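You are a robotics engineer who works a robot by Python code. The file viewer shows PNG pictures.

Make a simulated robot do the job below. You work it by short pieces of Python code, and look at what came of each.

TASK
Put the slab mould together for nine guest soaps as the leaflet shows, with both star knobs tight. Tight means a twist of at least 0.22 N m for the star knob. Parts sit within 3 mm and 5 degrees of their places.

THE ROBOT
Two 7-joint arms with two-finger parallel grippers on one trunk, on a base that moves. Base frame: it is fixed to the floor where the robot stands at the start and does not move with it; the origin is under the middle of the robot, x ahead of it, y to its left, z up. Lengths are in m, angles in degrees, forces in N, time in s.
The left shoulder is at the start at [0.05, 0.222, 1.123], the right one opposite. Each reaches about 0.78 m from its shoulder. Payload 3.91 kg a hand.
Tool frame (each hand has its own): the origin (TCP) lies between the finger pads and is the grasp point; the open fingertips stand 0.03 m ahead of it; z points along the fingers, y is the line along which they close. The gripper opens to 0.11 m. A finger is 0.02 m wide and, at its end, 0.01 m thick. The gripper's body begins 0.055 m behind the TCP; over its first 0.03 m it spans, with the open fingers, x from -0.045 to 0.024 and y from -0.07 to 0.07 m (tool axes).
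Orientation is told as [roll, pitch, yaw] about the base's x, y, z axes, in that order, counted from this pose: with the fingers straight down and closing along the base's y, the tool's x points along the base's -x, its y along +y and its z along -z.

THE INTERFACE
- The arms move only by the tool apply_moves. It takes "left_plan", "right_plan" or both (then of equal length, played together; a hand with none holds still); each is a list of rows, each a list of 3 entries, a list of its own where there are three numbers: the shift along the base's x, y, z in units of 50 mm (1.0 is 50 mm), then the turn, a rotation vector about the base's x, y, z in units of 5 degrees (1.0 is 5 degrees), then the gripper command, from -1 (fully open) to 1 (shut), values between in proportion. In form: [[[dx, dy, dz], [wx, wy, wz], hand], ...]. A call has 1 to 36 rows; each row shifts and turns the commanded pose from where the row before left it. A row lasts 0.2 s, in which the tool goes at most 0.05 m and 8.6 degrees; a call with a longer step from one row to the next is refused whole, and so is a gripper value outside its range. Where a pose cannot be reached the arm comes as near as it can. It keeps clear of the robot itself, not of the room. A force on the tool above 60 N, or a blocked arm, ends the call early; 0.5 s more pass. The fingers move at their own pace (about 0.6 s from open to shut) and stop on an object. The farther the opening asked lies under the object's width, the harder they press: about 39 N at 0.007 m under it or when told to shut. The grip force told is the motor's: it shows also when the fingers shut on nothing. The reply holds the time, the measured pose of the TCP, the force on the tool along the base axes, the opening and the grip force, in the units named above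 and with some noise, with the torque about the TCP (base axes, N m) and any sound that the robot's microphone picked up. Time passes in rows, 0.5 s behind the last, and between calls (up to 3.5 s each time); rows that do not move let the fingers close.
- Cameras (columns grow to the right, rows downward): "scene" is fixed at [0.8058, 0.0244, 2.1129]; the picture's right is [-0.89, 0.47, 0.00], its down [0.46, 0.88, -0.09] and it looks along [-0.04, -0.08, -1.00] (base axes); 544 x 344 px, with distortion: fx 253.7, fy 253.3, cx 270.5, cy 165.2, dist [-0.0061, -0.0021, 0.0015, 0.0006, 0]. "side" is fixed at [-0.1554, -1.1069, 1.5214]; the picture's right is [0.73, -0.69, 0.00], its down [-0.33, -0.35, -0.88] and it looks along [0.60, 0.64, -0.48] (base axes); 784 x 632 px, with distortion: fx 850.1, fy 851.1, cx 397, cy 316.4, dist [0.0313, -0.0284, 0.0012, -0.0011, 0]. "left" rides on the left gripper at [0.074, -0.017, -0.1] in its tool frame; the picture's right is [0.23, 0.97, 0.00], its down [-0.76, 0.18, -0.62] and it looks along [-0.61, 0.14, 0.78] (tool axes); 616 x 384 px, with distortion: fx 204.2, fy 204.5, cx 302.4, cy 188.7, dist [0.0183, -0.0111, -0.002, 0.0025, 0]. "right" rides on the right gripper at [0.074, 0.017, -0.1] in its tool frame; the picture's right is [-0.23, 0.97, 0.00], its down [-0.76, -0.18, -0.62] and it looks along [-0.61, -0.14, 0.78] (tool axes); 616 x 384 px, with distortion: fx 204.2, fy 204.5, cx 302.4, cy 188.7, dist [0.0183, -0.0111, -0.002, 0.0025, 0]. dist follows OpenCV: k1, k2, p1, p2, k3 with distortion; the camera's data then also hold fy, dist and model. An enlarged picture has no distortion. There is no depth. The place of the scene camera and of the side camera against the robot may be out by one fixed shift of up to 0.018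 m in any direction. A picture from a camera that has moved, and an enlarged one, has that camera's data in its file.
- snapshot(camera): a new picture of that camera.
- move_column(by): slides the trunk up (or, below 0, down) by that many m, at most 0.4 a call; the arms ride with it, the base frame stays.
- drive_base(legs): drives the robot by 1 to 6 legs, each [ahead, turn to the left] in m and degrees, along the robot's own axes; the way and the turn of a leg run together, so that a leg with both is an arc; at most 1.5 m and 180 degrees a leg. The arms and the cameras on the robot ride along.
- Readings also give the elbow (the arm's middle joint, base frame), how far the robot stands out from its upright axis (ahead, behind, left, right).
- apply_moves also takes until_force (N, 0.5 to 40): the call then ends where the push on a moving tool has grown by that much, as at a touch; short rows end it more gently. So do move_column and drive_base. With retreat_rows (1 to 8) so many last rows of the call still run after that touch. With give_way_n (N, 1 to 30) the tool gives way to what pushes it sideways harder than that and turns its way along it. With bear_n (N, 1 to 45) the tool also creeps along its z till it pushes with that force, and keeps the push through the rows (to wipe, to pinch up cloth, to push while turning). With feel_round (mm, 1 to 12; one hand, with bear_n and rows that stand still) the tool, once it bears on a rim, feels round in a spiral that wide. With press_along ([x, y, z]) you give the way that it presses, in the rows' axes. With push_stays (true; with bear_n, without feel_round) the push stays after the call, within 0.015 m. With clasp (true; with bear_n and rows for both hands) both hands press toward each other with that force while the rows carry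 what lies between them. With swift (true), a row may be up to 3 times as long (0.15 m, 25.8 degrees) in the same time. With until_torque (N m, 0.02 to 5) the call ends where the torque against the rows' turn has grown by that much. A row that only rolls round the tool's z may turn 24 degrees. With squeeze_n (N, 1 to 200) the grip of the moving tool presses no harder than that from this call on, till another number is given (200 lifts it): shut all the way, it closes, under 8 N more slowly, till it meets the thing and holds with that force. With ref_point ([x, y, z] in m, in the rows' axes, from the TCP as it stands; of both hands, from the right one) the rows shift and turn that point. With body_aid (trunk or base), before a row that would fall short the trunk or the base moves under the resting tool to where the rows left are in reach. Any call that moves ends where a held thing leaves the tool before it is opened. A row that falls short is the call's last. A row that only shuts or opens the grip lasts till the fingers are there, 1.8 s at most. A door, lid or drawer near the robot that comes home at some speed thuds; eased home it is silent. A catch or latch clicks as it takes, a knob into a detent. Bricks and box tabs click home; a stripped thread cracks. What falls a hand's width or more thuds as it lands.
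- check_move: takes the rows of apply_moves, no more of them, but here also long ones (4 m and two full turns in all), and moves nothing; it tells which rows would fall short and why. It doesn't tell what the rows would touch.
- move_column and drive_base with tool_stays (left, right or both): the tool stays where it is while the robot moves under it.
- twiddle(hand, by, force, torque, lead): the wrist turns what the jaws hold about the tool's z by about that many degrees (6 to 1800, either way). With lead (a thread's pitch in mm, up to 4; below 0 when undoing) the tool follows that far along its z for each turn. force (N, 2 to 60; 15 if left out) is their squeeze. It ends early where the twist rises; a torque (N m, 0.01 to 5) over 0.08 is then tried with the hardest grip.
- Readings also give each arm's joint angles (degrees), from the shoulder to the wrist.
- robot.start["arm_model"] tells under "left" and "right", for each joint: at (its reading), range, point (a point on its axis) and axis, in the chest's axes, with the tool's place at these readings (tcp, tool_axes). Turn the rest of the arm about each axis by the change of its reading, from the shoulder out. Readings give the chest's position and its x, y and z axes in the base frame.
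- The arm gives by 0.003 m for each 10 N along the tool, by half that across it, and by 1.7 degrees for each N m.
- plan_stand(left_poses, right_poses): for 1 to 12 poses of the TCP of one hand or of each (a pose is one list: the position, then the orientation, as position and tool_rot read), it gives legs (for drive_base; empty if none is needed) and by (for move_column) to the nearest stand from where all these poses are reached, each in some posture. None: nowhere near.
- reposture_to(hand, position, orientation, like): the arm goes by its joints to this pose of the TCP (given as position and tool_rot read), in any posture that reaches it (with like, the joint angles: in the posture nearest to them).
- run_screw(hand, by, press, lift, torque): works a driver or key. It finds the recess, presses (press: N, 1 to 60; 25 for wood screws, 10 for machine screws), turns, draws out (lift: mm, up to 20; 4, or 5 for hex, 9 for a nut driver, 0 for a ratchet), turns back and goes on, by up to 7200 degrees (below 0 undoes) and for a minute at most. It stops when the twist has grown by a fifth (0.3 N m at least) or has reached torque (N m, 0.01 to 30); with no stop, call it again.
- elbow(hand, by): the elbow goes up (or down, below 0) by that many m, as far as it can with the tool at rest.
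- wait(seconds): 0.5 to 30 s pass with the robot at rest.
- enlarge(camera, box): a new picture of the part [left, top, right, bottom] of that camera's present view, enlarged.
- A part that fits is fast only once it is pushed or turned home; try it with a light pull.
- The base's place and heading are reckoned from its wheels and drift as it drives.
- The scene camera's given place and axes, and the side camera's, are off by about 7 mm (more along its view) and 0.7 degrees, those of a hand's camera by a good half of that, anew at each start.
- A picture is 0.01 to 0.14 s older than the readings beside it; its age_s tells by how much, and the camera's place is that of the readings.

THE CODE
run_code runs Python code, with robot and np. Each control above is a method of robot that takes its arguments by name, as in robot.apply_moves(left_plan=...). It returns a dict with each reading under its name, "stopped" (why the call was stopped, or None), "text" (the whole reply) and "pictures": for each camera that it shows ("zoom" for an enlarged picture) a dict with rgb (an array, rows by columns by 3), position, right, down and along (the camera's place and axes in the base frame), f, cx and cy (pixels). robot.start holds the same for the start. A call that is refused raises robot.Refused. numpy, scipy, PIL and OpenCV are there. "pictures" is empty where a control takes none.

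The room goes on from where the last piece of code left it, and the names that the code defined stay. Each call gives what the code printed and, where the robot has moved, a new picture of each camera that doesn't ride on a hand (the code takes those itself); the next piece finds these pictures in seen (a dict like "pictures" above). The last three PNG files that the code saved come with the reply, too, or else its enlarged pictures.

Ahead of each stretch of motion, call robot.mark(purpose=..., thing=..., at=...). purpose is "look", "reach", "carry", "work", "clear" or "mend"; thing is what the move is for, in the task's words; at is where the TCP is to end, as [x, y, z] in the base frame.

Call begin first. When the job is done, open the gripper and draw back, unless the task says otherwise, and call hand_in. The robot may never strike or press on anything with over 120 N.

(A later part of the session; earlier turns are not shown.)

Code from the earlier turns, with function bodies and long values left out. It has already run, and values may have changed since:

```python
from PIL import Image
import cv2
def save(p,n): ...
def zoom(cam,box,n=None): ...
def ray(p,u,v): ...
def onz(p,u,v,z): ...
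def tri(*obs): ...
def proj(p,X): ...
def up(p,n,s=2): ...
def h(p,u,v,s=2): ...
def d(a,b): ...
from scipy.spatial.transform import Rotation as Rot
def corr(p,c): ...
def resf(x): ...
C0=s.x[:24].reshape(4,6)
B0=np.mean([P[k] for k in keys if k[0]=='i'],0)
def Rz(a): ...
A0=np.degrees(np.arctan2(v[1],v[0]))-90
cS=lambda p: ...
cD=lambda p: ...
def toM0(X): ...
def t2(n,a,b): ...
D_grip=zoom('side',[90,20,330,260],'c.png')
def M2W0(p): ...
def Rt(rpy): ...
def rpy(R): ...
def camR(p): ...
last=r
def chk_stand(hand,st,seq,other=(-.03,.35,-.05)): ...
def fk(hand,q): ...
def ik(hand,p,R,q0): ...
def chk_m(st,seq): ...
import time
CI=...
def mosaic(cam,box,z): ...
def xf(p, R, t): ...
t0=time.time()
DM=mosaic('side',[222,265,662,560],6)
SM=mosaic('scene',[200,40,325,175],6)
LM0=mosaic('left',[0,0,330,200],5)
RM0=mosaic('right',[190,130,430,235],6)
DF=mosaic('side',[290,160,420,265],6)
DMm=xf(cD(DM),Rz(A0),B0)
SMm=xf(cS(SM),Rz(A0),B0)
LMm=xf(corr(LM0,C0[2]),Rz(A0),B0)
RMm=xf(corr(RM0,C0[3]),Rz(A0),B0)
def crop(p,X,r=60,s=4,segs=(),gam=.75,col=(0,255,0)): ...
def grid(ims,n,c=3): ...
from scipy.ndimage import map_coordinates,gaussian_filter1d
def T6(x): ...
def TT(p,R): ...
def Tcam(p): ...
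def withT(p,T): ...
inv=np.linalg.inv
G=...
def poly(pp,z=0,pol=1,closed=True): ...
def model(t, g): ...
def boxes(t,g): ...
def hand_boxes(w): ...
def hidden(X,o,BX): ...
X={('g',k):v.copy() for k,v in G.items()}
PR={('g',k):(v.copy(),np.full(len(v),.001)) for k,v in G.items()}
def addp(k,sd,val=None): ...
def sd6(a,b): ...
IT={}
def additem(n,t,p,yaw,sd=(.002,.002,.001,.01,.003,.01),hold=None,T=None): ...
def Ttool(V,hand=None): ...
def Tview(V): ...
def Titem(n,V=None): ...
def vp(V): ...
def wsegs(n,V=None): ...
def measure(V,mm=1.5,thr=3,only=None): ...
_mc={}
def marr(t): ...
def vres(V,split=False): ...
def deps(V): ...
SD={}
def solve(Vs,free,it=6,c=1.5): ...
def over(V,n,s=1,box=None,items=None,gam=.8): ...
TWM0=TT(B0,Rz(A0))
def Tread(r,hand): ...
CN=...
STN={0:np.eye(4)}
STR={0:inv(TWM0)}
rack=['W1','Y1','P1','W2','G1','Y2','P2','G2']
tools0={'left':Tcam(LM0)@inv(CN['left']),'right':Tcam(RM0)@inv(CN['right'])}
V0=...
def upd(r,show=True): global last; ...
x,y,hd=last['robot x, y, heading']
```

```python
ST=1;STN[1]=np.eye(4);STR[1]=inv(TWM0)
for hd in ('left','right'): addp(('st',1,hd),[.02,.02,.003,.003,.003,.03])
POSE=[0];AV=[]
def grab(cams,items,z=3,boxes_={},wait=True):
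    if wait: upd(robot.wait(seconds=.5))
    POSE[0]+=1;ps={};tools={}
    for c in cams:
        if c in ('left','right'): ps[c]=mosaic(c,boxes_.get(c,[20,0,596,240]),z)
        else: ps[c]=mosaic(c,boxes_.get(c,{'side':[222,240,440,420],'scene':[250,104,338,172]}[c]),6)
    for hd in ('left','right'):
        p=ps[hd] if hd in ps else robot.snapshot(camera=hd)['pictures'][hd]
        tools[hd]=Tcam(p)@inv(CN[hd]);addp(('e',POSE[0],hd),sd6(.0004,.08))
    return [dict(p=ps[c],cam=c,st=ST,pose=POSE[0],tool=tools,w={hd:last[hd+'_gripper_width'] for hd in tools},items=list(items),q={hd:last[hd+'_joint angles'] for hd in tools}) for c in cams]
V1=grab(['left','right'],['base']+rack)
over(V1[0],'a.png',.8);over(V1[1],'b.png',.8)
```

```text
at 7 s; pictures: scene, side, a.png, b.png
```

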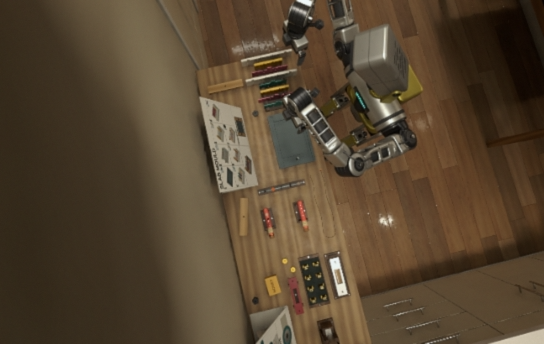

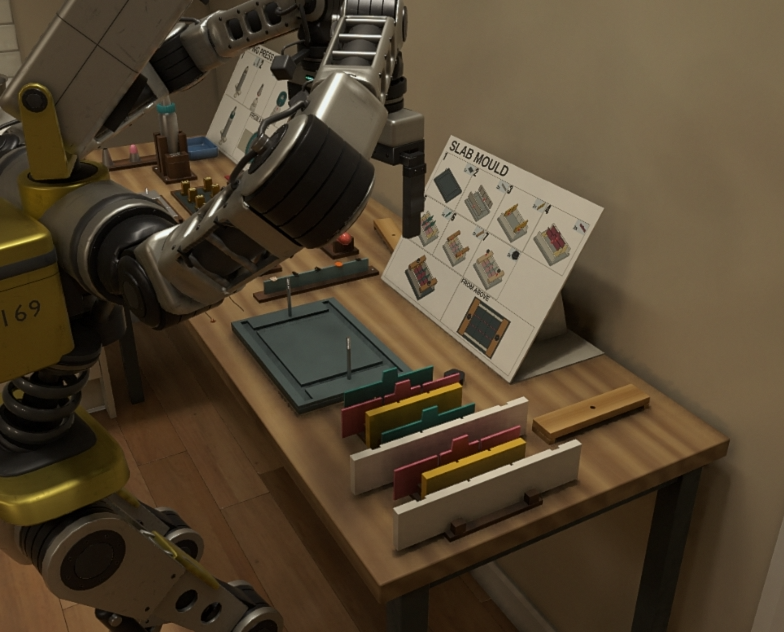

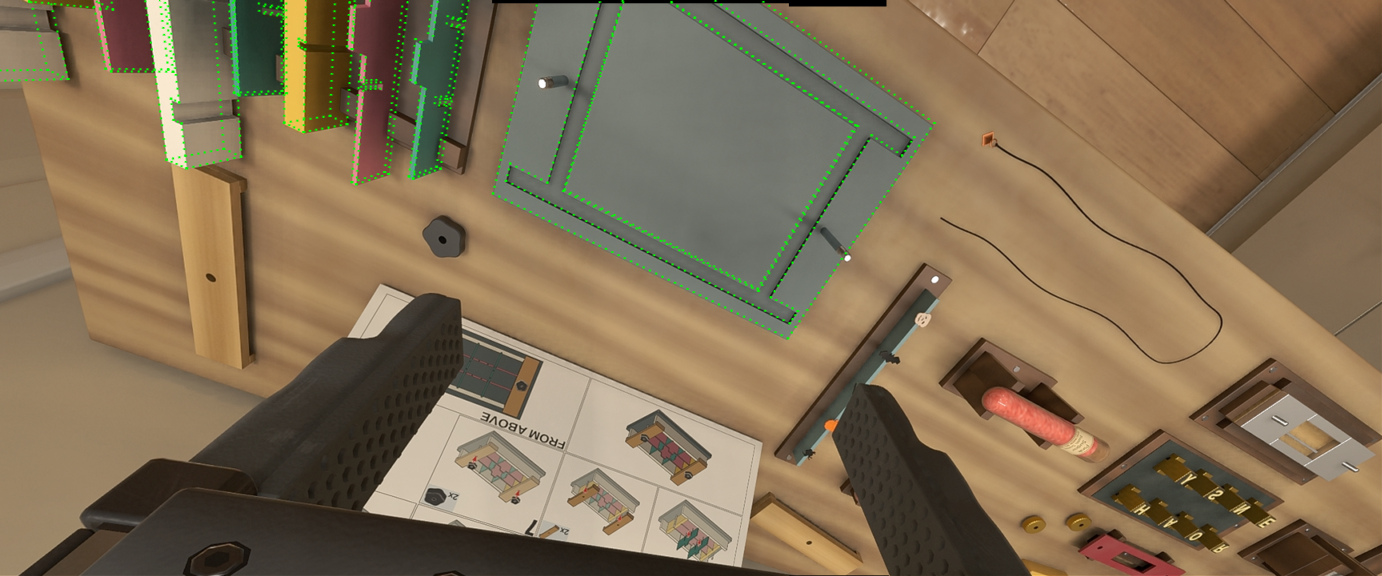

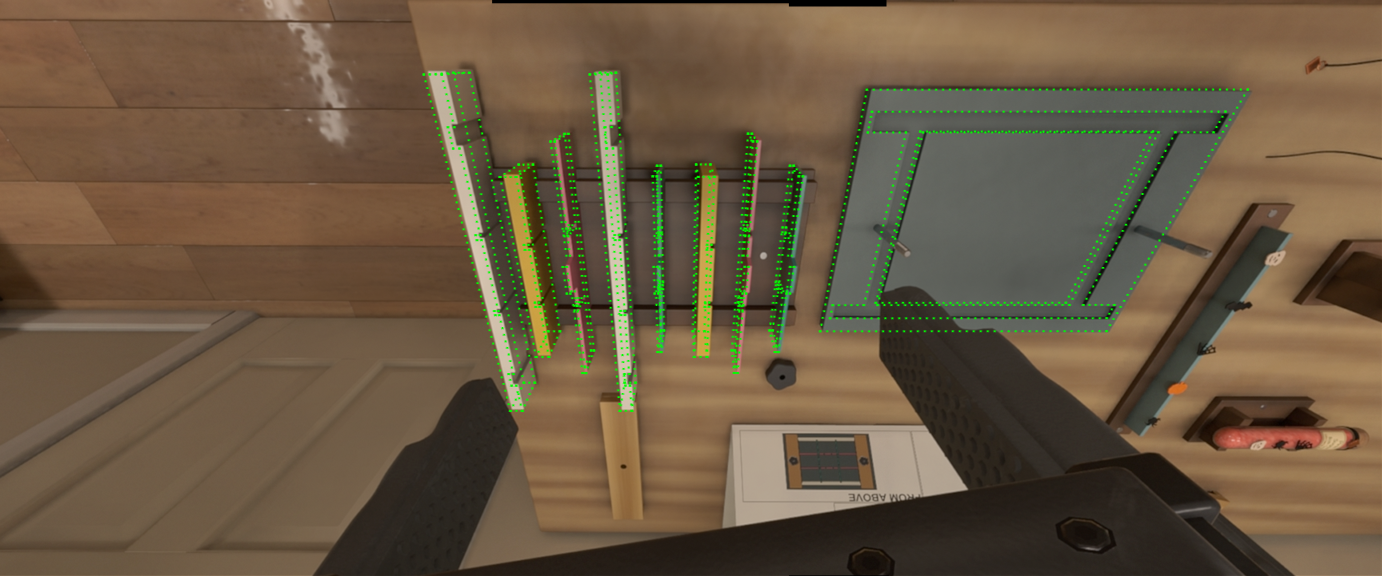

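```python
for mm in (3,1.5,.8):
    for V in V1: measure(V,mm)
    print(solve(V1,lambda k:k[0] in ('st','e')))
for V in V0+V1: measure(V,.6)
AV=V0+V1
print(solve(AV,lambda k:True))
def show(f):
    for k in X:
        if f(k): print(k,(X[k]*1000).round(2),'sd',(SD.get(k,X[k]*0)*1000).round(2))
show(lambda k:k[0] in ('g','c','st'))
def TMW(hand): return STN[ST]@T6(X[('st',ST,hand)])@STR[ST]
def cur(hand):
    T=TMW(hand)@Tread(last,hand);e=rpy(T[:3,:3]);e[2]+=360*round((YAW[hand]-e[2])/360);return np.r_[T[:3,3],e]
YAW={'left':13,'right':13};WID={'left':.11,'right':.11}
def path(hand,wps,v=.04,w=7.5,blend=.04,ramp=2):
    # waypoints: (u,v,z,yaw[,opening[,(roll,pitch)]]) in the mould's frame
    Q=[np.r_[cur(hand),WID[hand]]]
    for p in wps: Q.append(np.r_[p[:3],p[5] if len(p)>5 else (0,0),p[3],p[4] if len(p)>4 and p[4] is not None else Q[-1][6]])
    D=[Q[0]]
    for i in range(1,len(Q)-1):
        a,b,c=Q[i-1:i+2];bl=blend[i-1] if hasattr(blend,'__len__') else blend
        fa=min(.5,bl/max(1e-6,np.linalg.norm((a-b)[:3])));fc=min(.5,bl/max(1e-6,np.linalg.norm((c-b)[:3])))
        A_,C_=b+(a-b)*fa,b+(c-b)*fc
        D+=[(1-t)**2*A_+2*t*(1-t)*b+t*t*C_ for t in np.linspace(0,1,15)]
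    D=np.array(D+[Q[-1]]);dd=np.diff(D,axis=0)
    cost=np.maximum(np.linalg.norm(dd[:,:3],axis=1)/v,np.linalg.norm(dd[:,3:6],axis=1)/w)+1e-9;cs=np.r_[0,np.cumsum(cost)]
    n=1
    while True:
        sp=np.minimum(1,np.minimum(np.arange(1,n+1),np.arange(n,0,-1))/(ramp+1))
        if sp.sum()>=cs[-1]: break
        n+=1
    s=np.r_[0,np.cumsum(sp)]/sp.sum()*cs[-1]
    E=np.array([np.interp(s,cs,D[:,j]) for j in range(7)]).T;Rw=TMW(hand)[:3,:3].T;rows=[]
    for a,b in zip(E[:-1],E[1:]):
        rv=np.degrees(Rot.from_matrix(Rt(b[3:6])@Rt(a[3:6]).T).as_rotvec())
        rows.append([(Rw@(b-a)[:3]/.05).tolist(),(Rw@rv/5).tolist(),float(np.clip(1-2*b[6]/.11,-1,1))])
    return rows,E
def stat(hand):
    Rm=TMW(hand)[:3,:3];c=cur(hand)
    print(hand,'t',last['time_s'],'pos',(c[:3]*1000).round(1),'rpy',c[3:].round(2),'F',(Rm@last.get(hand+'_mean force',last[hand+'_contact_force'])).round(1),'M',(Rm@last[hand+'_moment']).round(2),'w',last[hand+'_gripper_width'],'g',last[hand+'_grasp_force'],'q',last[hand+'_joint angles'])
def go(hand,wps,check=False,v=.04,w=7.5,blend=.04,ramp=2,tail=0,**kw):
    rows,E=path(hand,wps,v,w,blend,ramp);rows+=[[[0,0,0],[0,0,0],rows[-1][2]]]*tail
    t=robot.check_move(**{hand+'_plan':rows[:36]})['text']
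    if check or 'every row' not in t: print(len(rows),t); assert check; return
    for i in range(0,len(rows),36):
        r=upd(robot.apply_moves(**{hand+'_plan':rows[i:i+36]},**kw));j=min(i+36,len(E)-1)
        YAW[hand]=E[j,5];WID[hand]=E[j,6]
        if r['stopped']: break
    stat(hand);return r
def grip(hand,wd,**kw):
    upd(robot.apply_moves(**{hand+'_plan':[[[0,0,0],[0,0,0],float(np.clip(1-2*wd/.11,-1,1))]]},**kw));WID[hand]=wd;stat(hand)
def mark(purpose,thing,p,hand='right'):
    robot.mark(purpose=purpose,thing=thing,at=(inv(TMW(hand))@np.r_[p[:3],1])[:3].tolist())
stat('left');stat('right')
print(Rt([0,-20,-90])[:,2])
go('left',[(-.01,.28,.22,-90,None,(0,-20))],check=True)
Tg=inv(TMW('right'))@TT([.028,-.3351,.12],Rt([0,0,0]));Rc=np.array(last['chest axes']).T
qr,e=ik('right',Rc.T@(Tg[:3,3]-last['chest position']),Rc.T@Tg[:3,:3],np.array([135,60,-120,115,-70,80,-130.]));print(qr,e,fk('right',qr)[2][3])
```

```text
[(127, 0.36), (184, 0.38)]
[(130, 0.34), (211, 0.3)]
[(130, 0.35), (212, 0.29)]
[(208, 0.26), (339, 0.26), (273, 0.23), (180, 0.33), (130, 0.3), (212, 0.27)]
('g', 'base') [ 96.09 141.83  69.33  91.68  82.63 104.97 134.69   5.56] sd [0.13 0.19 0.09 0.13 0.11 0.14 0.19 0.06]
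('g', 'W') [133.94   5.93  55.09  91.93 104.71  31.29   1.91   4.46   3.48] sd [0.18 0.02 0.09 0.13 0.15 0.06 0.05 0.04 0.07]
('g', 'Y') [73.84  5.92 55.29 23.82  1.93  3.5 ] sd [0.1  0.02 0.19 0.05 0.04 0.07]
('g', 'P') [95.26  1.51 47.36 31.27  1.98 10.95 15.92] sd [0.13 0.01 0.1  0.05 0.03 0.06 0.04]
('g', 'G') [72.92  1.5  47.32 23.83  1.99 10.93 15.89] sd [0.1  0.01 0.18 0.08 0.04 0.08 0.04]
('c', 'scene') [-1.83  0.32  0.74  0.2   1.53  0.24] sd [1.79 1.29 1.8  1.   1.33 0.31]
('c', 'side') [-1.78 -0.14  0.46 -0.29  1.43 -0.17] sd [0.48 0.42 1.82 0.31 0.33 0.3 ]
('c', 'left') [ 0.86 -0.57  0.61  0.47 -0.15  4.12] sd [2.19 2.06 1.94 2.32 2.56 2.81]
('c', 'right') [-1.9   0.78 -0.21 -2.78 -0.88 -0.39] sd [2.22 2.09 1.97 2.27 2.5  2.78]
('st', 0, 'left') [-0.42  0.74 -0.96  0.12  0.33 -1.1 ] sd [2.18 2.2  1.79 2.23 2.27 3.05]
('st', 0, 'right') [ 0.51 -1.83  0.92  1.24  0.52  0.83] sd [2.2  2.22 1.81 2.21 2.25 2.99]
('st', 1, 'left') [-1.6  -0.23  0.12 -0.08 -0.4   2.24] sd [2.24 2.24 1.77 2.23 2.29 3.36]
('st', 1, 'right') [-0.17 -2.57 -0.27 -0.35 -0.39  4.73] sd [2.32 2.24 1.79 2.2  2.25 3.3 ]
left t 7.0 pos [ 24.4 -13.6 339.5] rpy [-0.01 -0.02 13.43] F [0.  0.  0.3] M [0.02 0.   0.02] w 0.1098 g 0.1 q [114.0, 0.6, -75.5, 70.7, -70.9, 110.7, -103.2]
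right t 7.0 pos [ -38.1 -281.9  352.6] rpy [-0.02  0.08 13.47] F [ 0.2  0.4 -0.5] M [-0.    0.04  0.03] w 0.1099 g 0.1 q [3.7, 123.0, 32.5, 116.5, -43.3, 102.0, -139.3]
[ 0.     -0.342  -0.9397]
17 left hand would fall short: row 11, 12, 13, 14, 15, 16, 17 (row 11: joint 6, 7 at its end (1 is at the shoulder); short by 0.02 m and 7.0 degrees; another posture of the arm reaches the last pose; with body_aid the robot looks for a place from which the rows are in reach)
[ 129.6067   86.223  -127.9761  123.8642  -87.0938   89.9642 -129.7262] 0.0012790306055660322 [ 0.0851 -0.5181  0.0131]
at 7 s; pictures: scene, side
```

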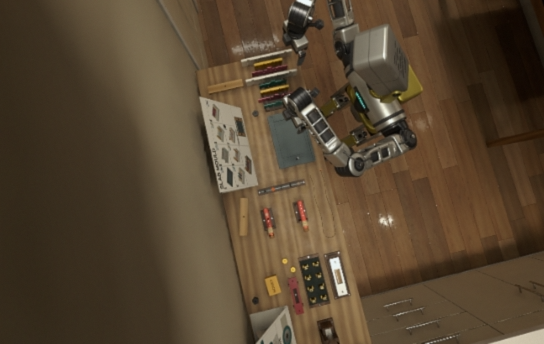

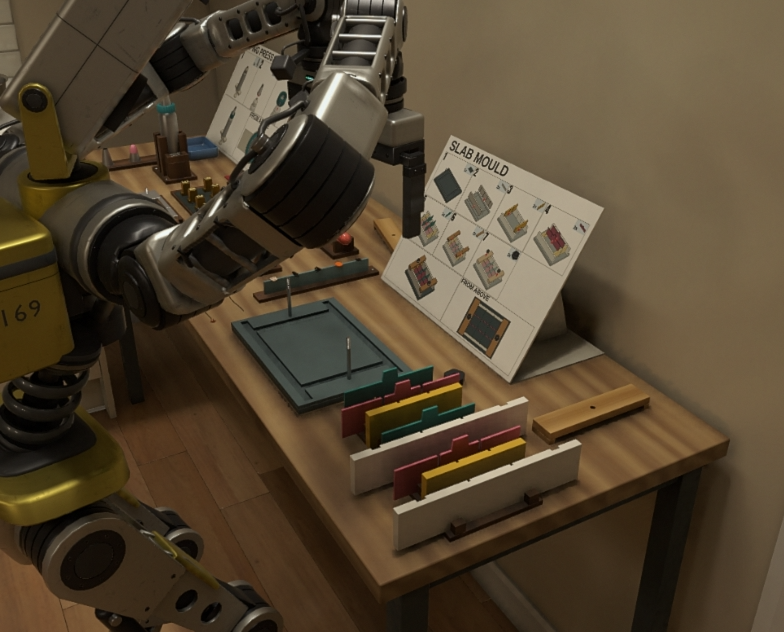

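```python
KP=np.array([[su*.0238,sv*.094,.05] for su in(1,-1) for sv in(1,-1)]+[[su*.072,sv*v_,.05] for su in(1,-1) for sv in(1,-1) for v_ in(.031,.098)]+[[su*.076,sv*.134,0] for su in(1,-1) for sv in(1,-1)])
out=[]
for u in(-.12,-.06,0,.05):
 for yw in(-25,-10,10):
  for ro in(0,-15,-30):
   for pi in(0,-12,-24):
    for z in(.2,.25):
      T=TT([u,.28,z],Rt([ro,pi,yw]));Tc=T@CN['left'];Q=(KP-Tc[:3,3])@Tc[:3,:3];uv=Q[:,:2]/Q[:,2:]*204+[302,189]
      vis=(uv[:,0]>30)&(uv[:,0]<590)&(uv[:,1]>12)&~hidden(KP,Tc[:3,3],[(inv(T),np.array(lo)-.003,np.array(hi)+.003) for lo,hi in hand_boxes(.06)])
      if vis.all(): out.append((np.linalg.norm(Q,axis=1).mean().round(3),u,yw,ro,pi,z,Tc[:3,3].round(2),uv.min(0).round(),uv.max(0).round()))
out.sort(key=lambda a:a[0]+.001*(abs(a[3])+abs(a[4])))
for o in out[:14]:
    print(o);go('left',[(o[1],.28,o[5],o[2],.06,(o[3],o[4]))],check=True)
```

```text
(np.float64(0.456), -0.06, -25, 0, -24, 0.25, array([-0.17,  0.31,  0.31]), array([64., 13.]), array([257., 137.]))
10 every row is in reach
at 7 s; pictures: scene, side
```

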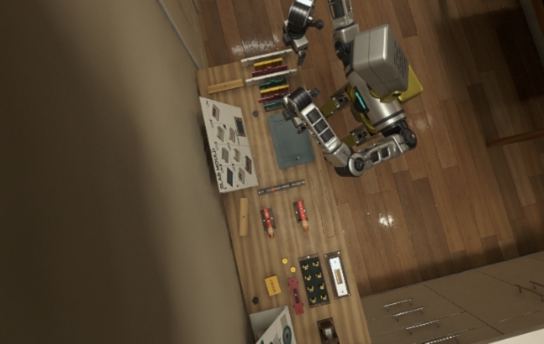

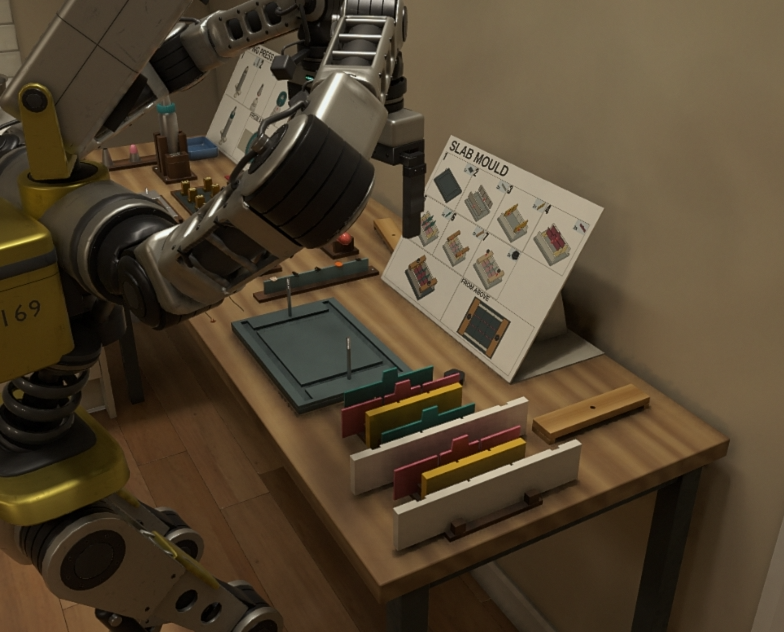

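```python
mark('clear','room over the mould base',(-.06,.28,.25),'left')
go('left',[(-.06,.28,.25,-25,.06,(0,-24))])
V2=grab(['left'],['base']+rack,z=4,boxes_={'left':[0,0,320,200]})
for mm in (2,.8):
    for V in V2: measure(V,mm)
    print(solve(AV+V2,lambda k:k[0] in ('st','e') or k==('c','left')))
AV+=V2;show(lambda k:k[0] in ('c','st','e') and 'left' in k)
over(V2[0],'a.png',1)
Tg=inv(TMW('right'))@TT([.028,-.3351,.15],Rt([0,0,0]));Rc=np.array(last['chest axes']).T
qr,e=ik('right',Rc.T@(Tg[:3,3]-last['chest position']),Rc.T@Tg[:3,:3],np.array([125,60,-120,115,-70,80,-130.]));print(qr)
q0=np.array(last['right_joint angles'])
for t in np.linspace(0,1,8):
    p,R,_=fk('right',q0+t*(qr-q0));T=TMW('right')@TT(Rc@p+last['chest position'],Rc@R);print(T[:3,3],rpy(T[:3,:3]))
```

```text
left joints allow a turn about the tool's z of: [0.0, -340.0]
left t 9.5 pos [-60.  283.1 251.3] rpy [  0.21 -23.92 -25.18] F [-0.9  0.4  1.5] M [-0.05  0.04  0.02] w 0.0588 g 0.1 q [101.9, 74.4, -75.4, 122.8, -78.0, 86.5, -167.4]
[(208, 0.26), (339, 0.26), (273, 0.23), (180, 0.33), (130, 0.28), (212, 0.27), (88, 1.38)]
[(208, 0.26), (339, 0.26), (273, 0.23), (180, 0.33), (130, 0.28), (212, 0.27), (69, 0.58)]
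('c', 'left') [ 0.12 -2.57 -2.1  -1.02 -0.41  0.73] sd [1.64 1.54 1.07 1.82 2.24 1.89]
('st', 0, 'left') [ 1.01  2.84 -2.49  1.5   2.7  -3.59] sd [0.99 1.35 1.59 1.62 1.84 2.43]
('st', 1, 'left') [ 0.14  2.86 -0.44  1.7   1.13  0.15] sd [0.95 1.5  1.6  1.49 1.88 2.57]
('e', 1, 'left') [ 0.04 -0.37  0.35  0.21  0.44  0.36] sd [0.39 0.38 0.37 1.15 1.17 1.06]
('e', 2, 'left') [ 0.05  0.32 -0.39  0.34 -0.87 -0.77] sd [0.39 0.38 0.37 1.19 1.13 1.03]
[ 127.8647   85.9372 -120.0395  123.2383  -83.6106   95.1046 -129.6249]
[-0.0377 -0.2822  0.3523] [-0.0245  0.017  13.418 ]
[-0.0296 -0.3368  0.3315] [ 3.2032 -2.1065  1.7287]
[-0.0248 -0.3724  0.2971] [ 7.5348 -1.7281 -5.9556]
[-0.0175 -0.3846  0.2559] [11.0499  0.0306 -9.3365]
[-0.0065 -0.3767  0.2168] [12.5558  1.7246 -9.0322]
[ 0.0058 -0.3581  0.1854] [11.3445  2.3862 -6.374 ]
[ 0.0175 -0.3406  0.1633] [ 7.0966  1.7462 -2.911 ]
[ 0.028  -0.3351  0.15  ] [-0.      0.0001  0.    ]
at 10 s; pictures: scene, side, a.png
```

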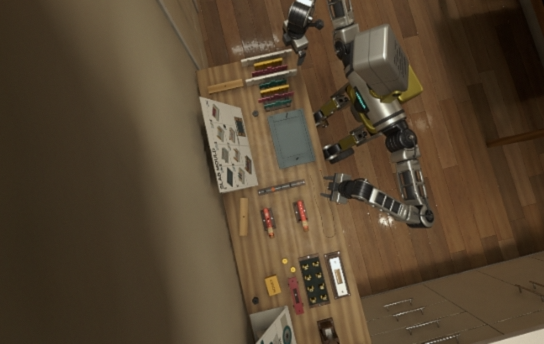

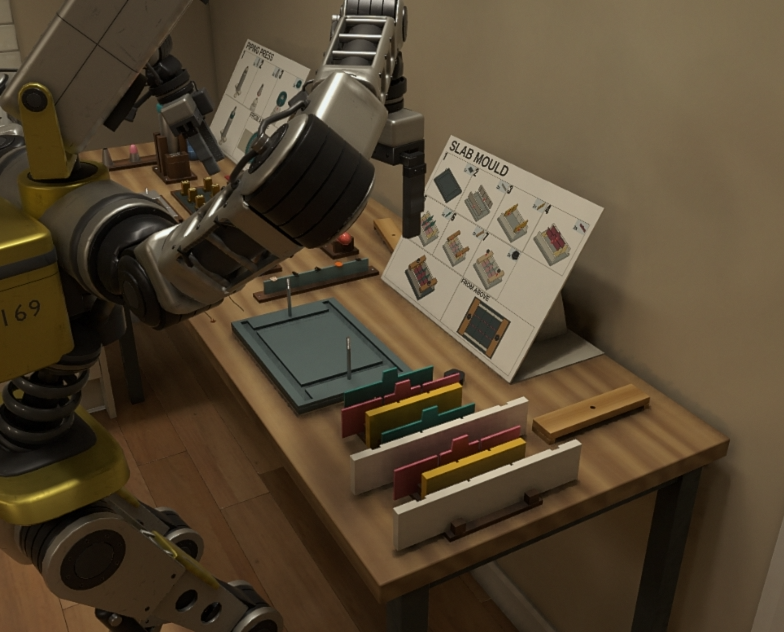

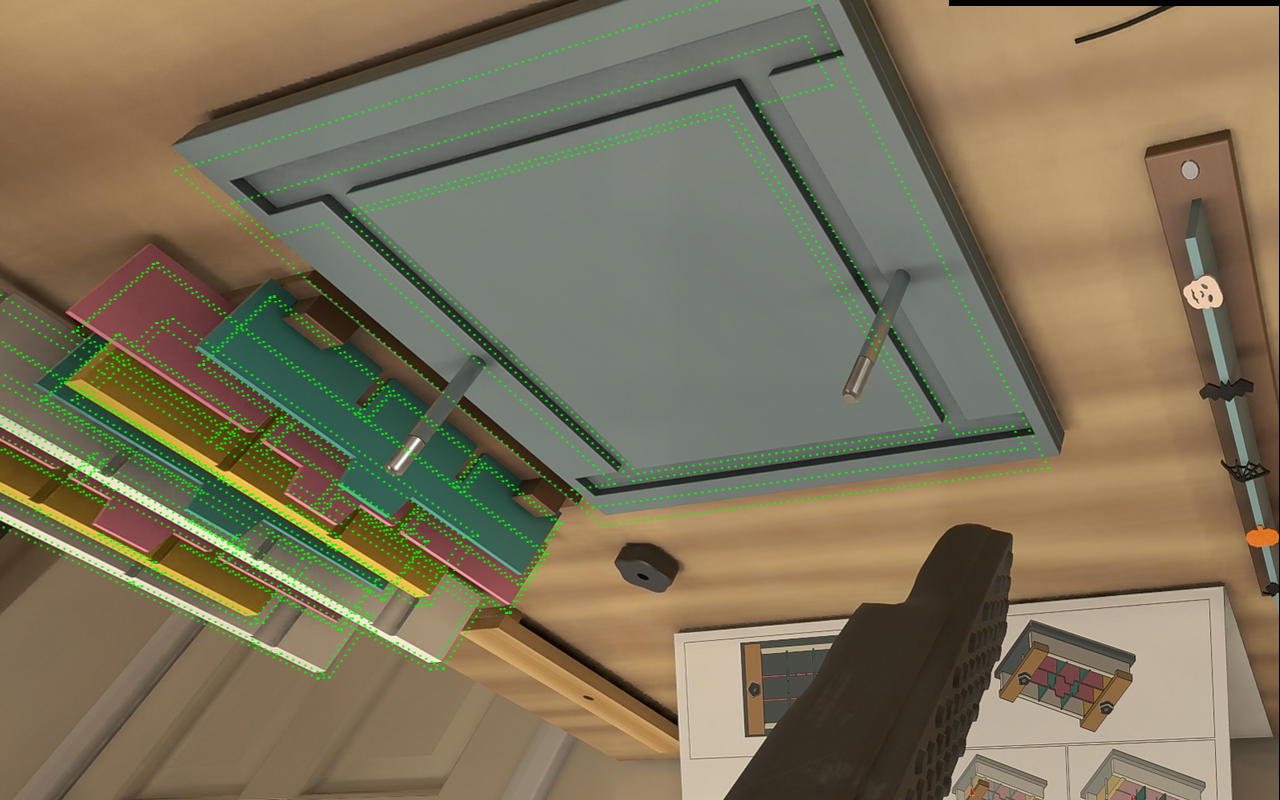

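```python
def coarse(V,items=None,rng=.015,step=.0025,sig=1.5):
    # best shift (mould frame) of the named items that lays their edges on the picture's
    p=vp(V);o=p['position'];BX=[];items=items or [n for n in V['items'] if not IT[n][2]]
    for n in V['items']:
        Ti=inv(Titem(n,V));BX+=[(Ti,lo,hi) for lo,hi in boxes(IT[n][0],X[('g',IT[n][0])])]
    for hd in V['tool']:
        Ti=inv(Ttool(V,hd));BX+=[(Ti,lo,hi) for lo,hi in hand_boxes(V['w'][hd])]
    Q=[];N=[]
    for n in items:
        for a,b,pol,nn in wsegs(n,V):
            if min((a-o)@p['along'],(b-o)@p['along'])<.03: continue
            k=max(1,int(np.linalg.norm(b-a)/.005));t=(np.arange(k)+.5)/k;Q+=list(a+t[:,None]*(b-a));tg=proj(p,b)-proj(p,a);tg/=np.linalg.norm(tg);N+=[[-tg[1],tg[0]]]*k
    Q=np.array(Q);N=np.array(N);q=proj(p,Q);Hh,Ww=p['rgb'].shape[:2]
    ok=~hidden(Q,o,BX)&(q[:,0]>0)&(q[:,0]<Ww)&(q[:,1]>0)&(q[:,1]<Hh);Q=Q[ok];N=N[ok]
    ppm=p['f']/np.median((Q-o)@p['along'])/1000
    im=cv2.GaussianBlur(p['rgb'].astype(np.float32),(0,0),1);gx=cv2.Sobel(im,-1,1,0)/8;gy=cv2.Sobel(im,-1,0,1)/8
    j=np.argmax(gx**2+gy**2,2)[...,None];gx=np.take_along_axis(gx,j,2)[...,0];gy=np.take_along_axis(gy,j,2)[...,0]
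    ed=cv2.Canny((gx*20).astype(np.int16),(gy*20).astype(np.int16),25,50,L2gradient=True)>0;an=np.arctan2(gy,gx)
    F=[]
    for b in range(12):
        m=ed&(np.abs(np.sin(an-b*np.pi/12))<.25);dt=cv2.distanceTransform((~m).astype(np.uint8),cv2.DIST_L2,3);F.append(np.exp(-.5*(np.minimum(dt,500)/(sig*ppm))**2))
    F=np.array(F);bi=np.round(np.arctan2(N[:,1],N[:,0])/(np.pi/12)).astype(int)%12
    best=np.zeros(3)
    for r_,s_ in((rng,step),(step,step/3)):
        g=np.arange(-r_,r_+1e-9,s_);Dg=best+np.array(np.meshgrid(g,g,g)).reshape(3,-1).T
        q=np.round(proj(p,Q[None]+Dg[:,None])).astype(int);sc=F[bi[None],q[...,1].clip(0,Hh-1),q[...,0].clip(0,Ww-1)].mean(1)-.02*(np.linalg.norm(Dg,axis=1)/rng)**2
        best=Dg[sc.argmax()]
    return best,sc.max()
ESD=sd6(.003,.4)
def reg(V,rng=.015):
    k=('e',V['pose'],V['cam']);PR[k]=(X[k].copy()*0,np.array(ESD))
    dlt,sc=coarse(V,rng=rng,step=min(.0025,rng/4));X[k][:3]+=Ttool(V)[:3,:3].T@(-dlt)
    fx=[n for n in V['items'] if not IT[n][2]];V['m']={}
    for mm in(2.5,1.5,.8,.6):
        measure(V,mm,only=fx);r=solve([V],lambda q:q==k)
    print('reg',V['cam'],(dlt*1000).round(1),round(sc,2),r,(X[k]*1000).round(2))
for k in X:
    if k[0]=='e': PR[k]=(PR[k][0],np.array(ESD))
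solve(V0+V1,lambda k:k[0] in ('st','e') or k==('c','left'));X[('e',2,'left')]*=0
reg(V2[0]);over(V2[0],'a.png',1)
print(solve(AV,lambda k:k[0] in ('st','e') or k==('c','left')));show(lambda k:k[0] in ('c','st','e') and 'left' in k)
print(inv(Tread(last,'left'))@V2[0]['tool']['left'])
```

```text
reg left [-5.8  6.7 -1.7] 0.94 [(224, 0.44)] [-7.64 -3.34  0.74 -0.42  1.46 -2.51]
[(208, 0.26), (339, 0.26), (273, 0.23), (180, 0.33), (130, 0.31), (212, 0.28), (224, 0.44)]
('c', 'left') [1.37 0.23 1.58 1.04 0.09 3.97] sd [2.13 1.99 1.92 2.61 2.78 2.83]
('st', 0, 'left') [-1.05 -0.28 -0.56  0.29 -0.21 -1.38] sd [2.06 2.13 1.87 2.63 2.6  2.97]
('st', 1, 'left') [-0.19 -3.84  0.9   0.15 -0.07  1.93] sd [2.96 2.93 2.11 2.59 2.65 5.3 ]
('e', 1, 'left') [ 1.62  3.14  0.47  0.29 -0.84 -0.04] sd [2.34 2.21 1.9  3.26 3.41 4.69]
('e', 2, 'left') [-3.54 -1.51  0.06 -0.53  1.   -2.48] sd [2.23 2.27 2.01 3.64 3.24 4.4 ]
[[ 1.     -0.0025 -0.0001 -0.0004]
 [ 0.0025  1.      0.0004 -0.0016]
 [ 0.0001 -0.0004  1.      0.0009]
 [ 0.      0.      0.      1.    ]]
at 10 s; pictures: a.png
```

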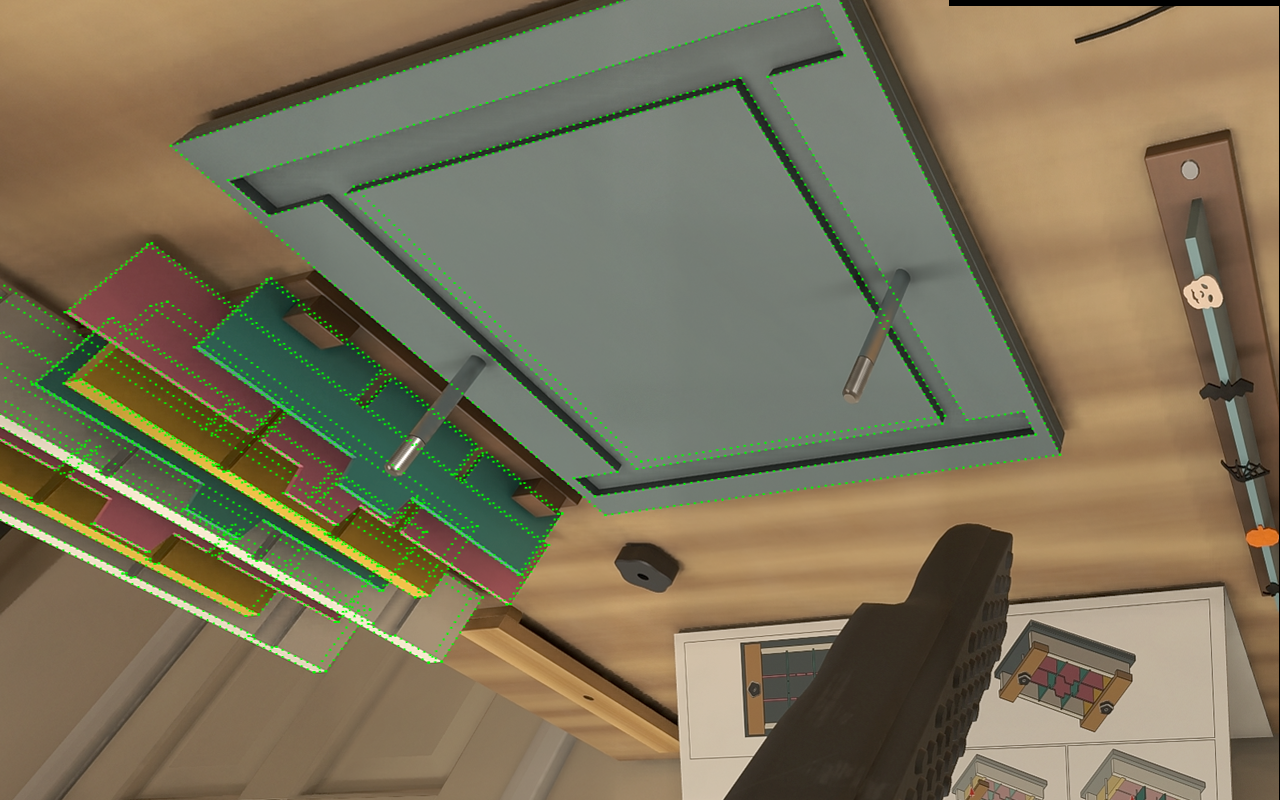

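```python
V3=grab(['right'],['base']+rack,wait=False);reg(V3[0])
print(inv(Tread(last,'right'))@V3[0]['tool']['right'])
print(Tview(V3[0])[:3,3],Tview(V1[1])[:3,3],V3[0]['p']['position'],V1[1]['p']['position'])
print(last['text'])
print(V1[0]['tool']['left'][:3,3],V2[0]['tool']['left'][:3,3])
```

```text
reg right [0. 0. 0.] 0.89 [(213, 0.26)] [-0.09 -0.12  0.09  0.48 -0.15 -0.17]
[[ 1.     -0.0027 -0.0031  0.0005]
 [ 0.0028  1.      0.0024 -0.0007]
 [ 0.0031 -0.0024  1.      0.0002]
 [ 0.      0.      0.      1.    ]]
[-0.1126 -0.2853  0.4539] [-0.1127 -0.2854  0.4539] [ 0.3915 -0.3991  1.2811] [ 0.3915 -0.3992  1.2811]
time_s: 10.0
left_position: [0.5828, 0.1343, 1.079]
left_tool_rot: [0.2, -23.8, -39.3]
left_contact_force: [0.7, -0.1, 0.8]
left_mean force: [0.18, -0.21, 0.15]
left_moment: [-0.05, -0.03, 0.03]
left_gripper_width: 0.0588
left_grasp_force: 0.0
left_joint angles: [101.9, 74.3, -75.4, 122.8, -78.0, 86.6, -167.3]
left_elbow: [0.3459, 0.3814, 1.1482]
right_position: [0.4646, -0.4161, 1.1805]
right_tool_rot: [0.0, 0.1, -0.8]
right_contact_force: [-0.3, -0.2, 0.0]
right_mean force: [-0.2, 0.37, 0.06]
right_moment: [0.01, -0.02, 0.02]
right_gripper_width: 0.1099
right_grasp_force: 0.0
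right_joint angles: [3.7, 123.0, 32.5, 116.6, -43.3, 102.0, -139.3]
right_elbow: [0.2398, -0.5848, 1.2954]
trunk travel left (down, up): [-0.365, 0.117]
robot x, y, heading: [0.193, -0.1192, -0.9]
stands out: [0.428, 0.293, 0.569, 0.54]
chest position: [0.193, -0.1178, 1.1243]
chest axes: [[0.9999, -0.014, 0.0], [0.014, 0.9999, 0.0], [0.0, 0.0, 1.0]]
[ 0.5917 -0.173   1.1661] [0.5823 0.1326 1.0784]
at 10 s; pictures: 181_zoom.png, 182_zoom.png, 183_zoom.png
```

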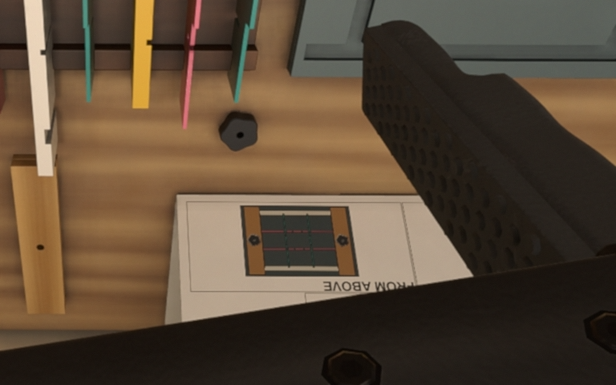

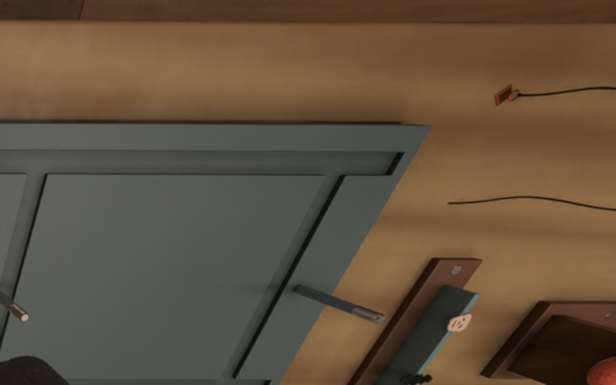

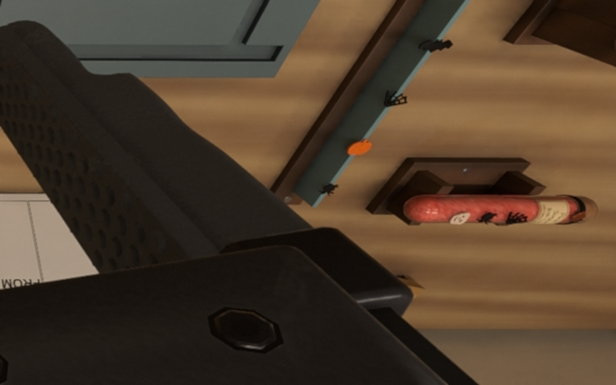

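```python
def nomC(s):
    a=np.radians(13.15)*s;t=np.radians(38.55);ri=np.array([-np.sin(a),np.cos(a),0]);al=np.array([-np.sin(t)*np.cos(a),-np.sin(t)*np.sin(a),np.cos(t)])
    return TT([.0738,.0172*s,-.1],np.array([ri,np.cross(al,ri),al]).T)
done=set()
for V in AV:
    if id(V['tool']) in done: continue
    done.add(id(V['tool']))
    for hd,s in(('left',-1),('right',1)): V['tool'][hd]=V['tool'][hd]@CN[hd]@inv(nomC(s))
CN['left'],CN['right']=nomC(-1),nomC(1)
print(solve(AV,lambda k:k[0] in ('st','e') or k in(('c','left'),('c','right'))))
def Tnow(hand): return Tcam(robot.snapshot(camera=hand)['pictures'][hand])@inv(CN[hand])
OFF={'left':np.eye(4),'right':np.eye(4)}   # latest visual correction, mould frame
def cur(hand):
    T=OFF[hand]@TMW(hand)@Tnow(hand);e=rpy(T[:3,:3]);e[2]+=360*round((YAW[hand]-e[2])/360);return np.r_[T[:3,3],e]
def setoff(V):
    hd=V['cam'];OFF[hd]=Ttool(V)@inv(TMW(hd)@V['tool'][hd])
Tg=inv(TMW('right'))@TT([.028,-.3351,.145],Rt([0,0,0]))
mark('reach','side wall',(.028,-.3351,.048))
upd(robot.reposture_to(hand='right',position=Tg[:3,3].tolist(),orientation=rpy(Tg[:3,:3]).tolist(),like=qr.tolist()));YAW['right']=0;stat('right')
V4=grab(['right'],['base']+rack);reg(V4[0]);AV+=V4;setoff(V4[0]);stat('right');over(V4[0],'a.png',.8)
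```

```text
[(208, 0.26), (339, 0.26), (273, 0.23), (180, 0.33), (130, 0.31), (212, 0.28), (224, 0.44)]
right t 15.0 pos [  27.5 -336.3  146.1] rpy [ 0.27  0.14 -0.08] F [-0.9 -0.9  0.1] M [-0.02 -0.01 -0.01] w 0.1099 g 0.0 q [91.9, 86.8, -84.2, 123.3, -85.4, 96.2, -129.5]
reg right [ 0.   0.8 -1.7] 0.94 [(225, 0.35)] [-0.2  -0.86 -1.15 -0.46 -0.54  1.99]
right t 15.5 pos [  27.7 -337.3  147.2] rpy [ 0.31  0.1  -0.21] F [ 0.2 -0.4  0.1] M [-0.01 -0.03 -0.01] w 0.1099 g 0.1 q [91.9, 86.8, -84.2, 123.3, -85.3, 96.2, -129.5]
at 16 s; pictures: scene, side, a.png
```

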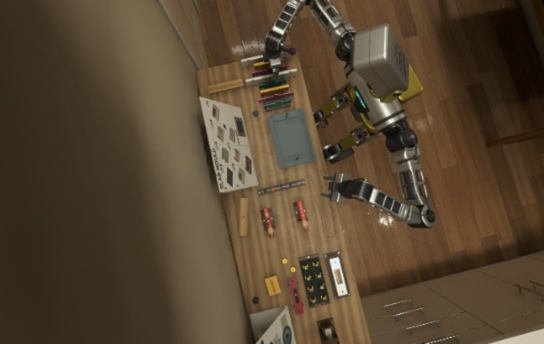

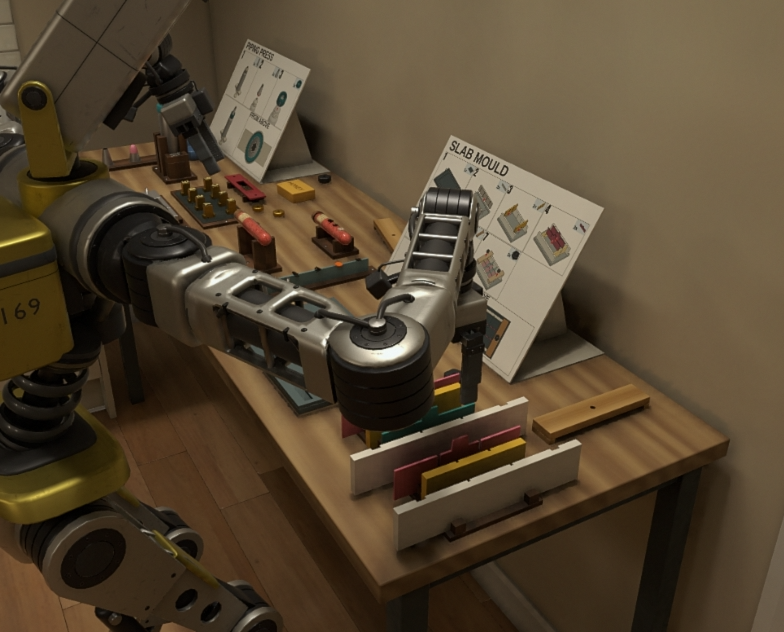

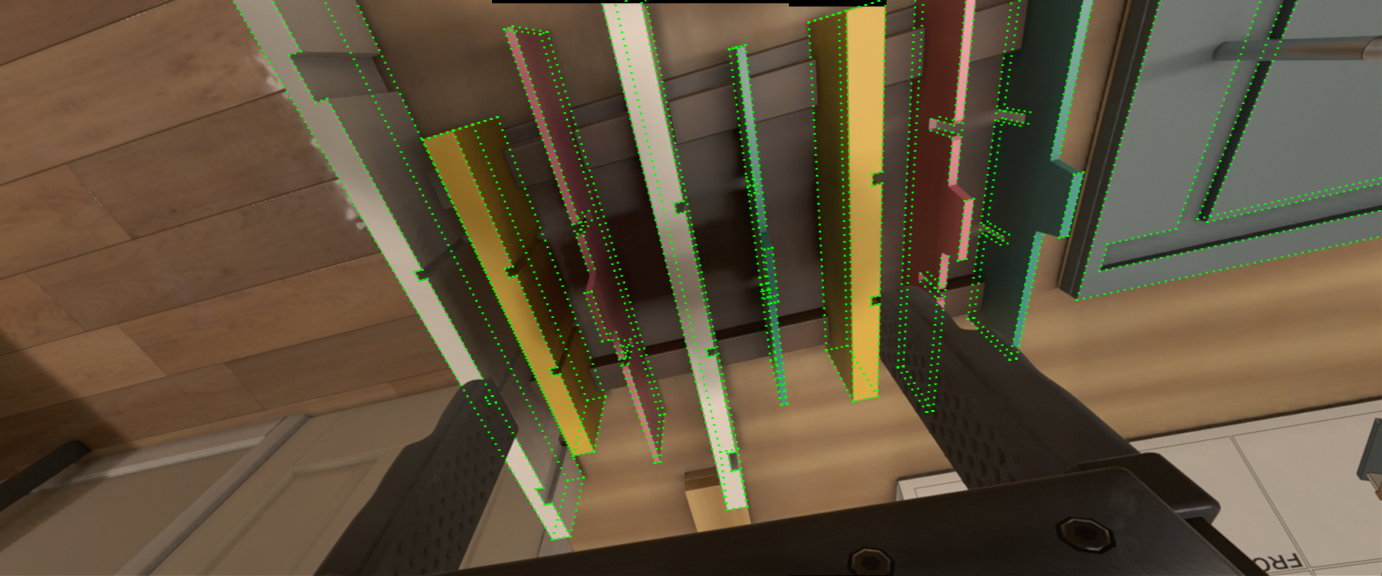

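```python
def fing(V,hd,w=None):
    T=Ttool(V,hd);w=w or V['w'][hd];S=[]
    for s in(1,-1):
        pp=[(.01,s*w/2,-.05),(.01,s*w/2,.03),(-.01,s*w/2,.03),(-.01,s*w/2,-.05)];S+=list(zip(pp[:-1],pp[1:]))
        pp=[(.01,s*w/2,.03),(.01,s*(w/2+.01),.03),(-.01,s*(w/2+.01),.03),(-.01,s*w/2,.03)];S+=list(zip(pp[:-1],pp[1:]))
    return [((T@np.r_[a,1])[:3],(T@np.r_[b,1])[:3]) for a,b in S]
V=V4[0];T=Ttool(V)
ims=[crop(vp(V),(T@[0,s*.055,.02,1])[:3],100,3,fing(V,'right'),gam=.5) for s in(-1,1)]
Vg=dict(V0[1],p=D_grip);T=Ttool(Vg,'right')
ims+=[crop(vp(Vg),(T@[0,s*.058,.02,1])[:3],75,4,fing(Vg,'right'),gam=.5) for s in(1,-1)]
grid(ims,'a.png',2)
go('right',[(.028,-.335,.048,0),(.028,-.335,.17,0),(-.076,0,.17,-90),(-.076,0,.055,-90),(-.076,0,.14,-90),(.028,-.445,.14,-180),(.028,-.445,.048,-180),(.028,-.445,.17,-180),(.076,0,.17,-90),(.076,0,.055,-90)],check=True,v=.1,w=30,blend=.001,ramp=0)
```

```text
21 every row is in reach
at 16 s; pictures: scene, side, a.png
```

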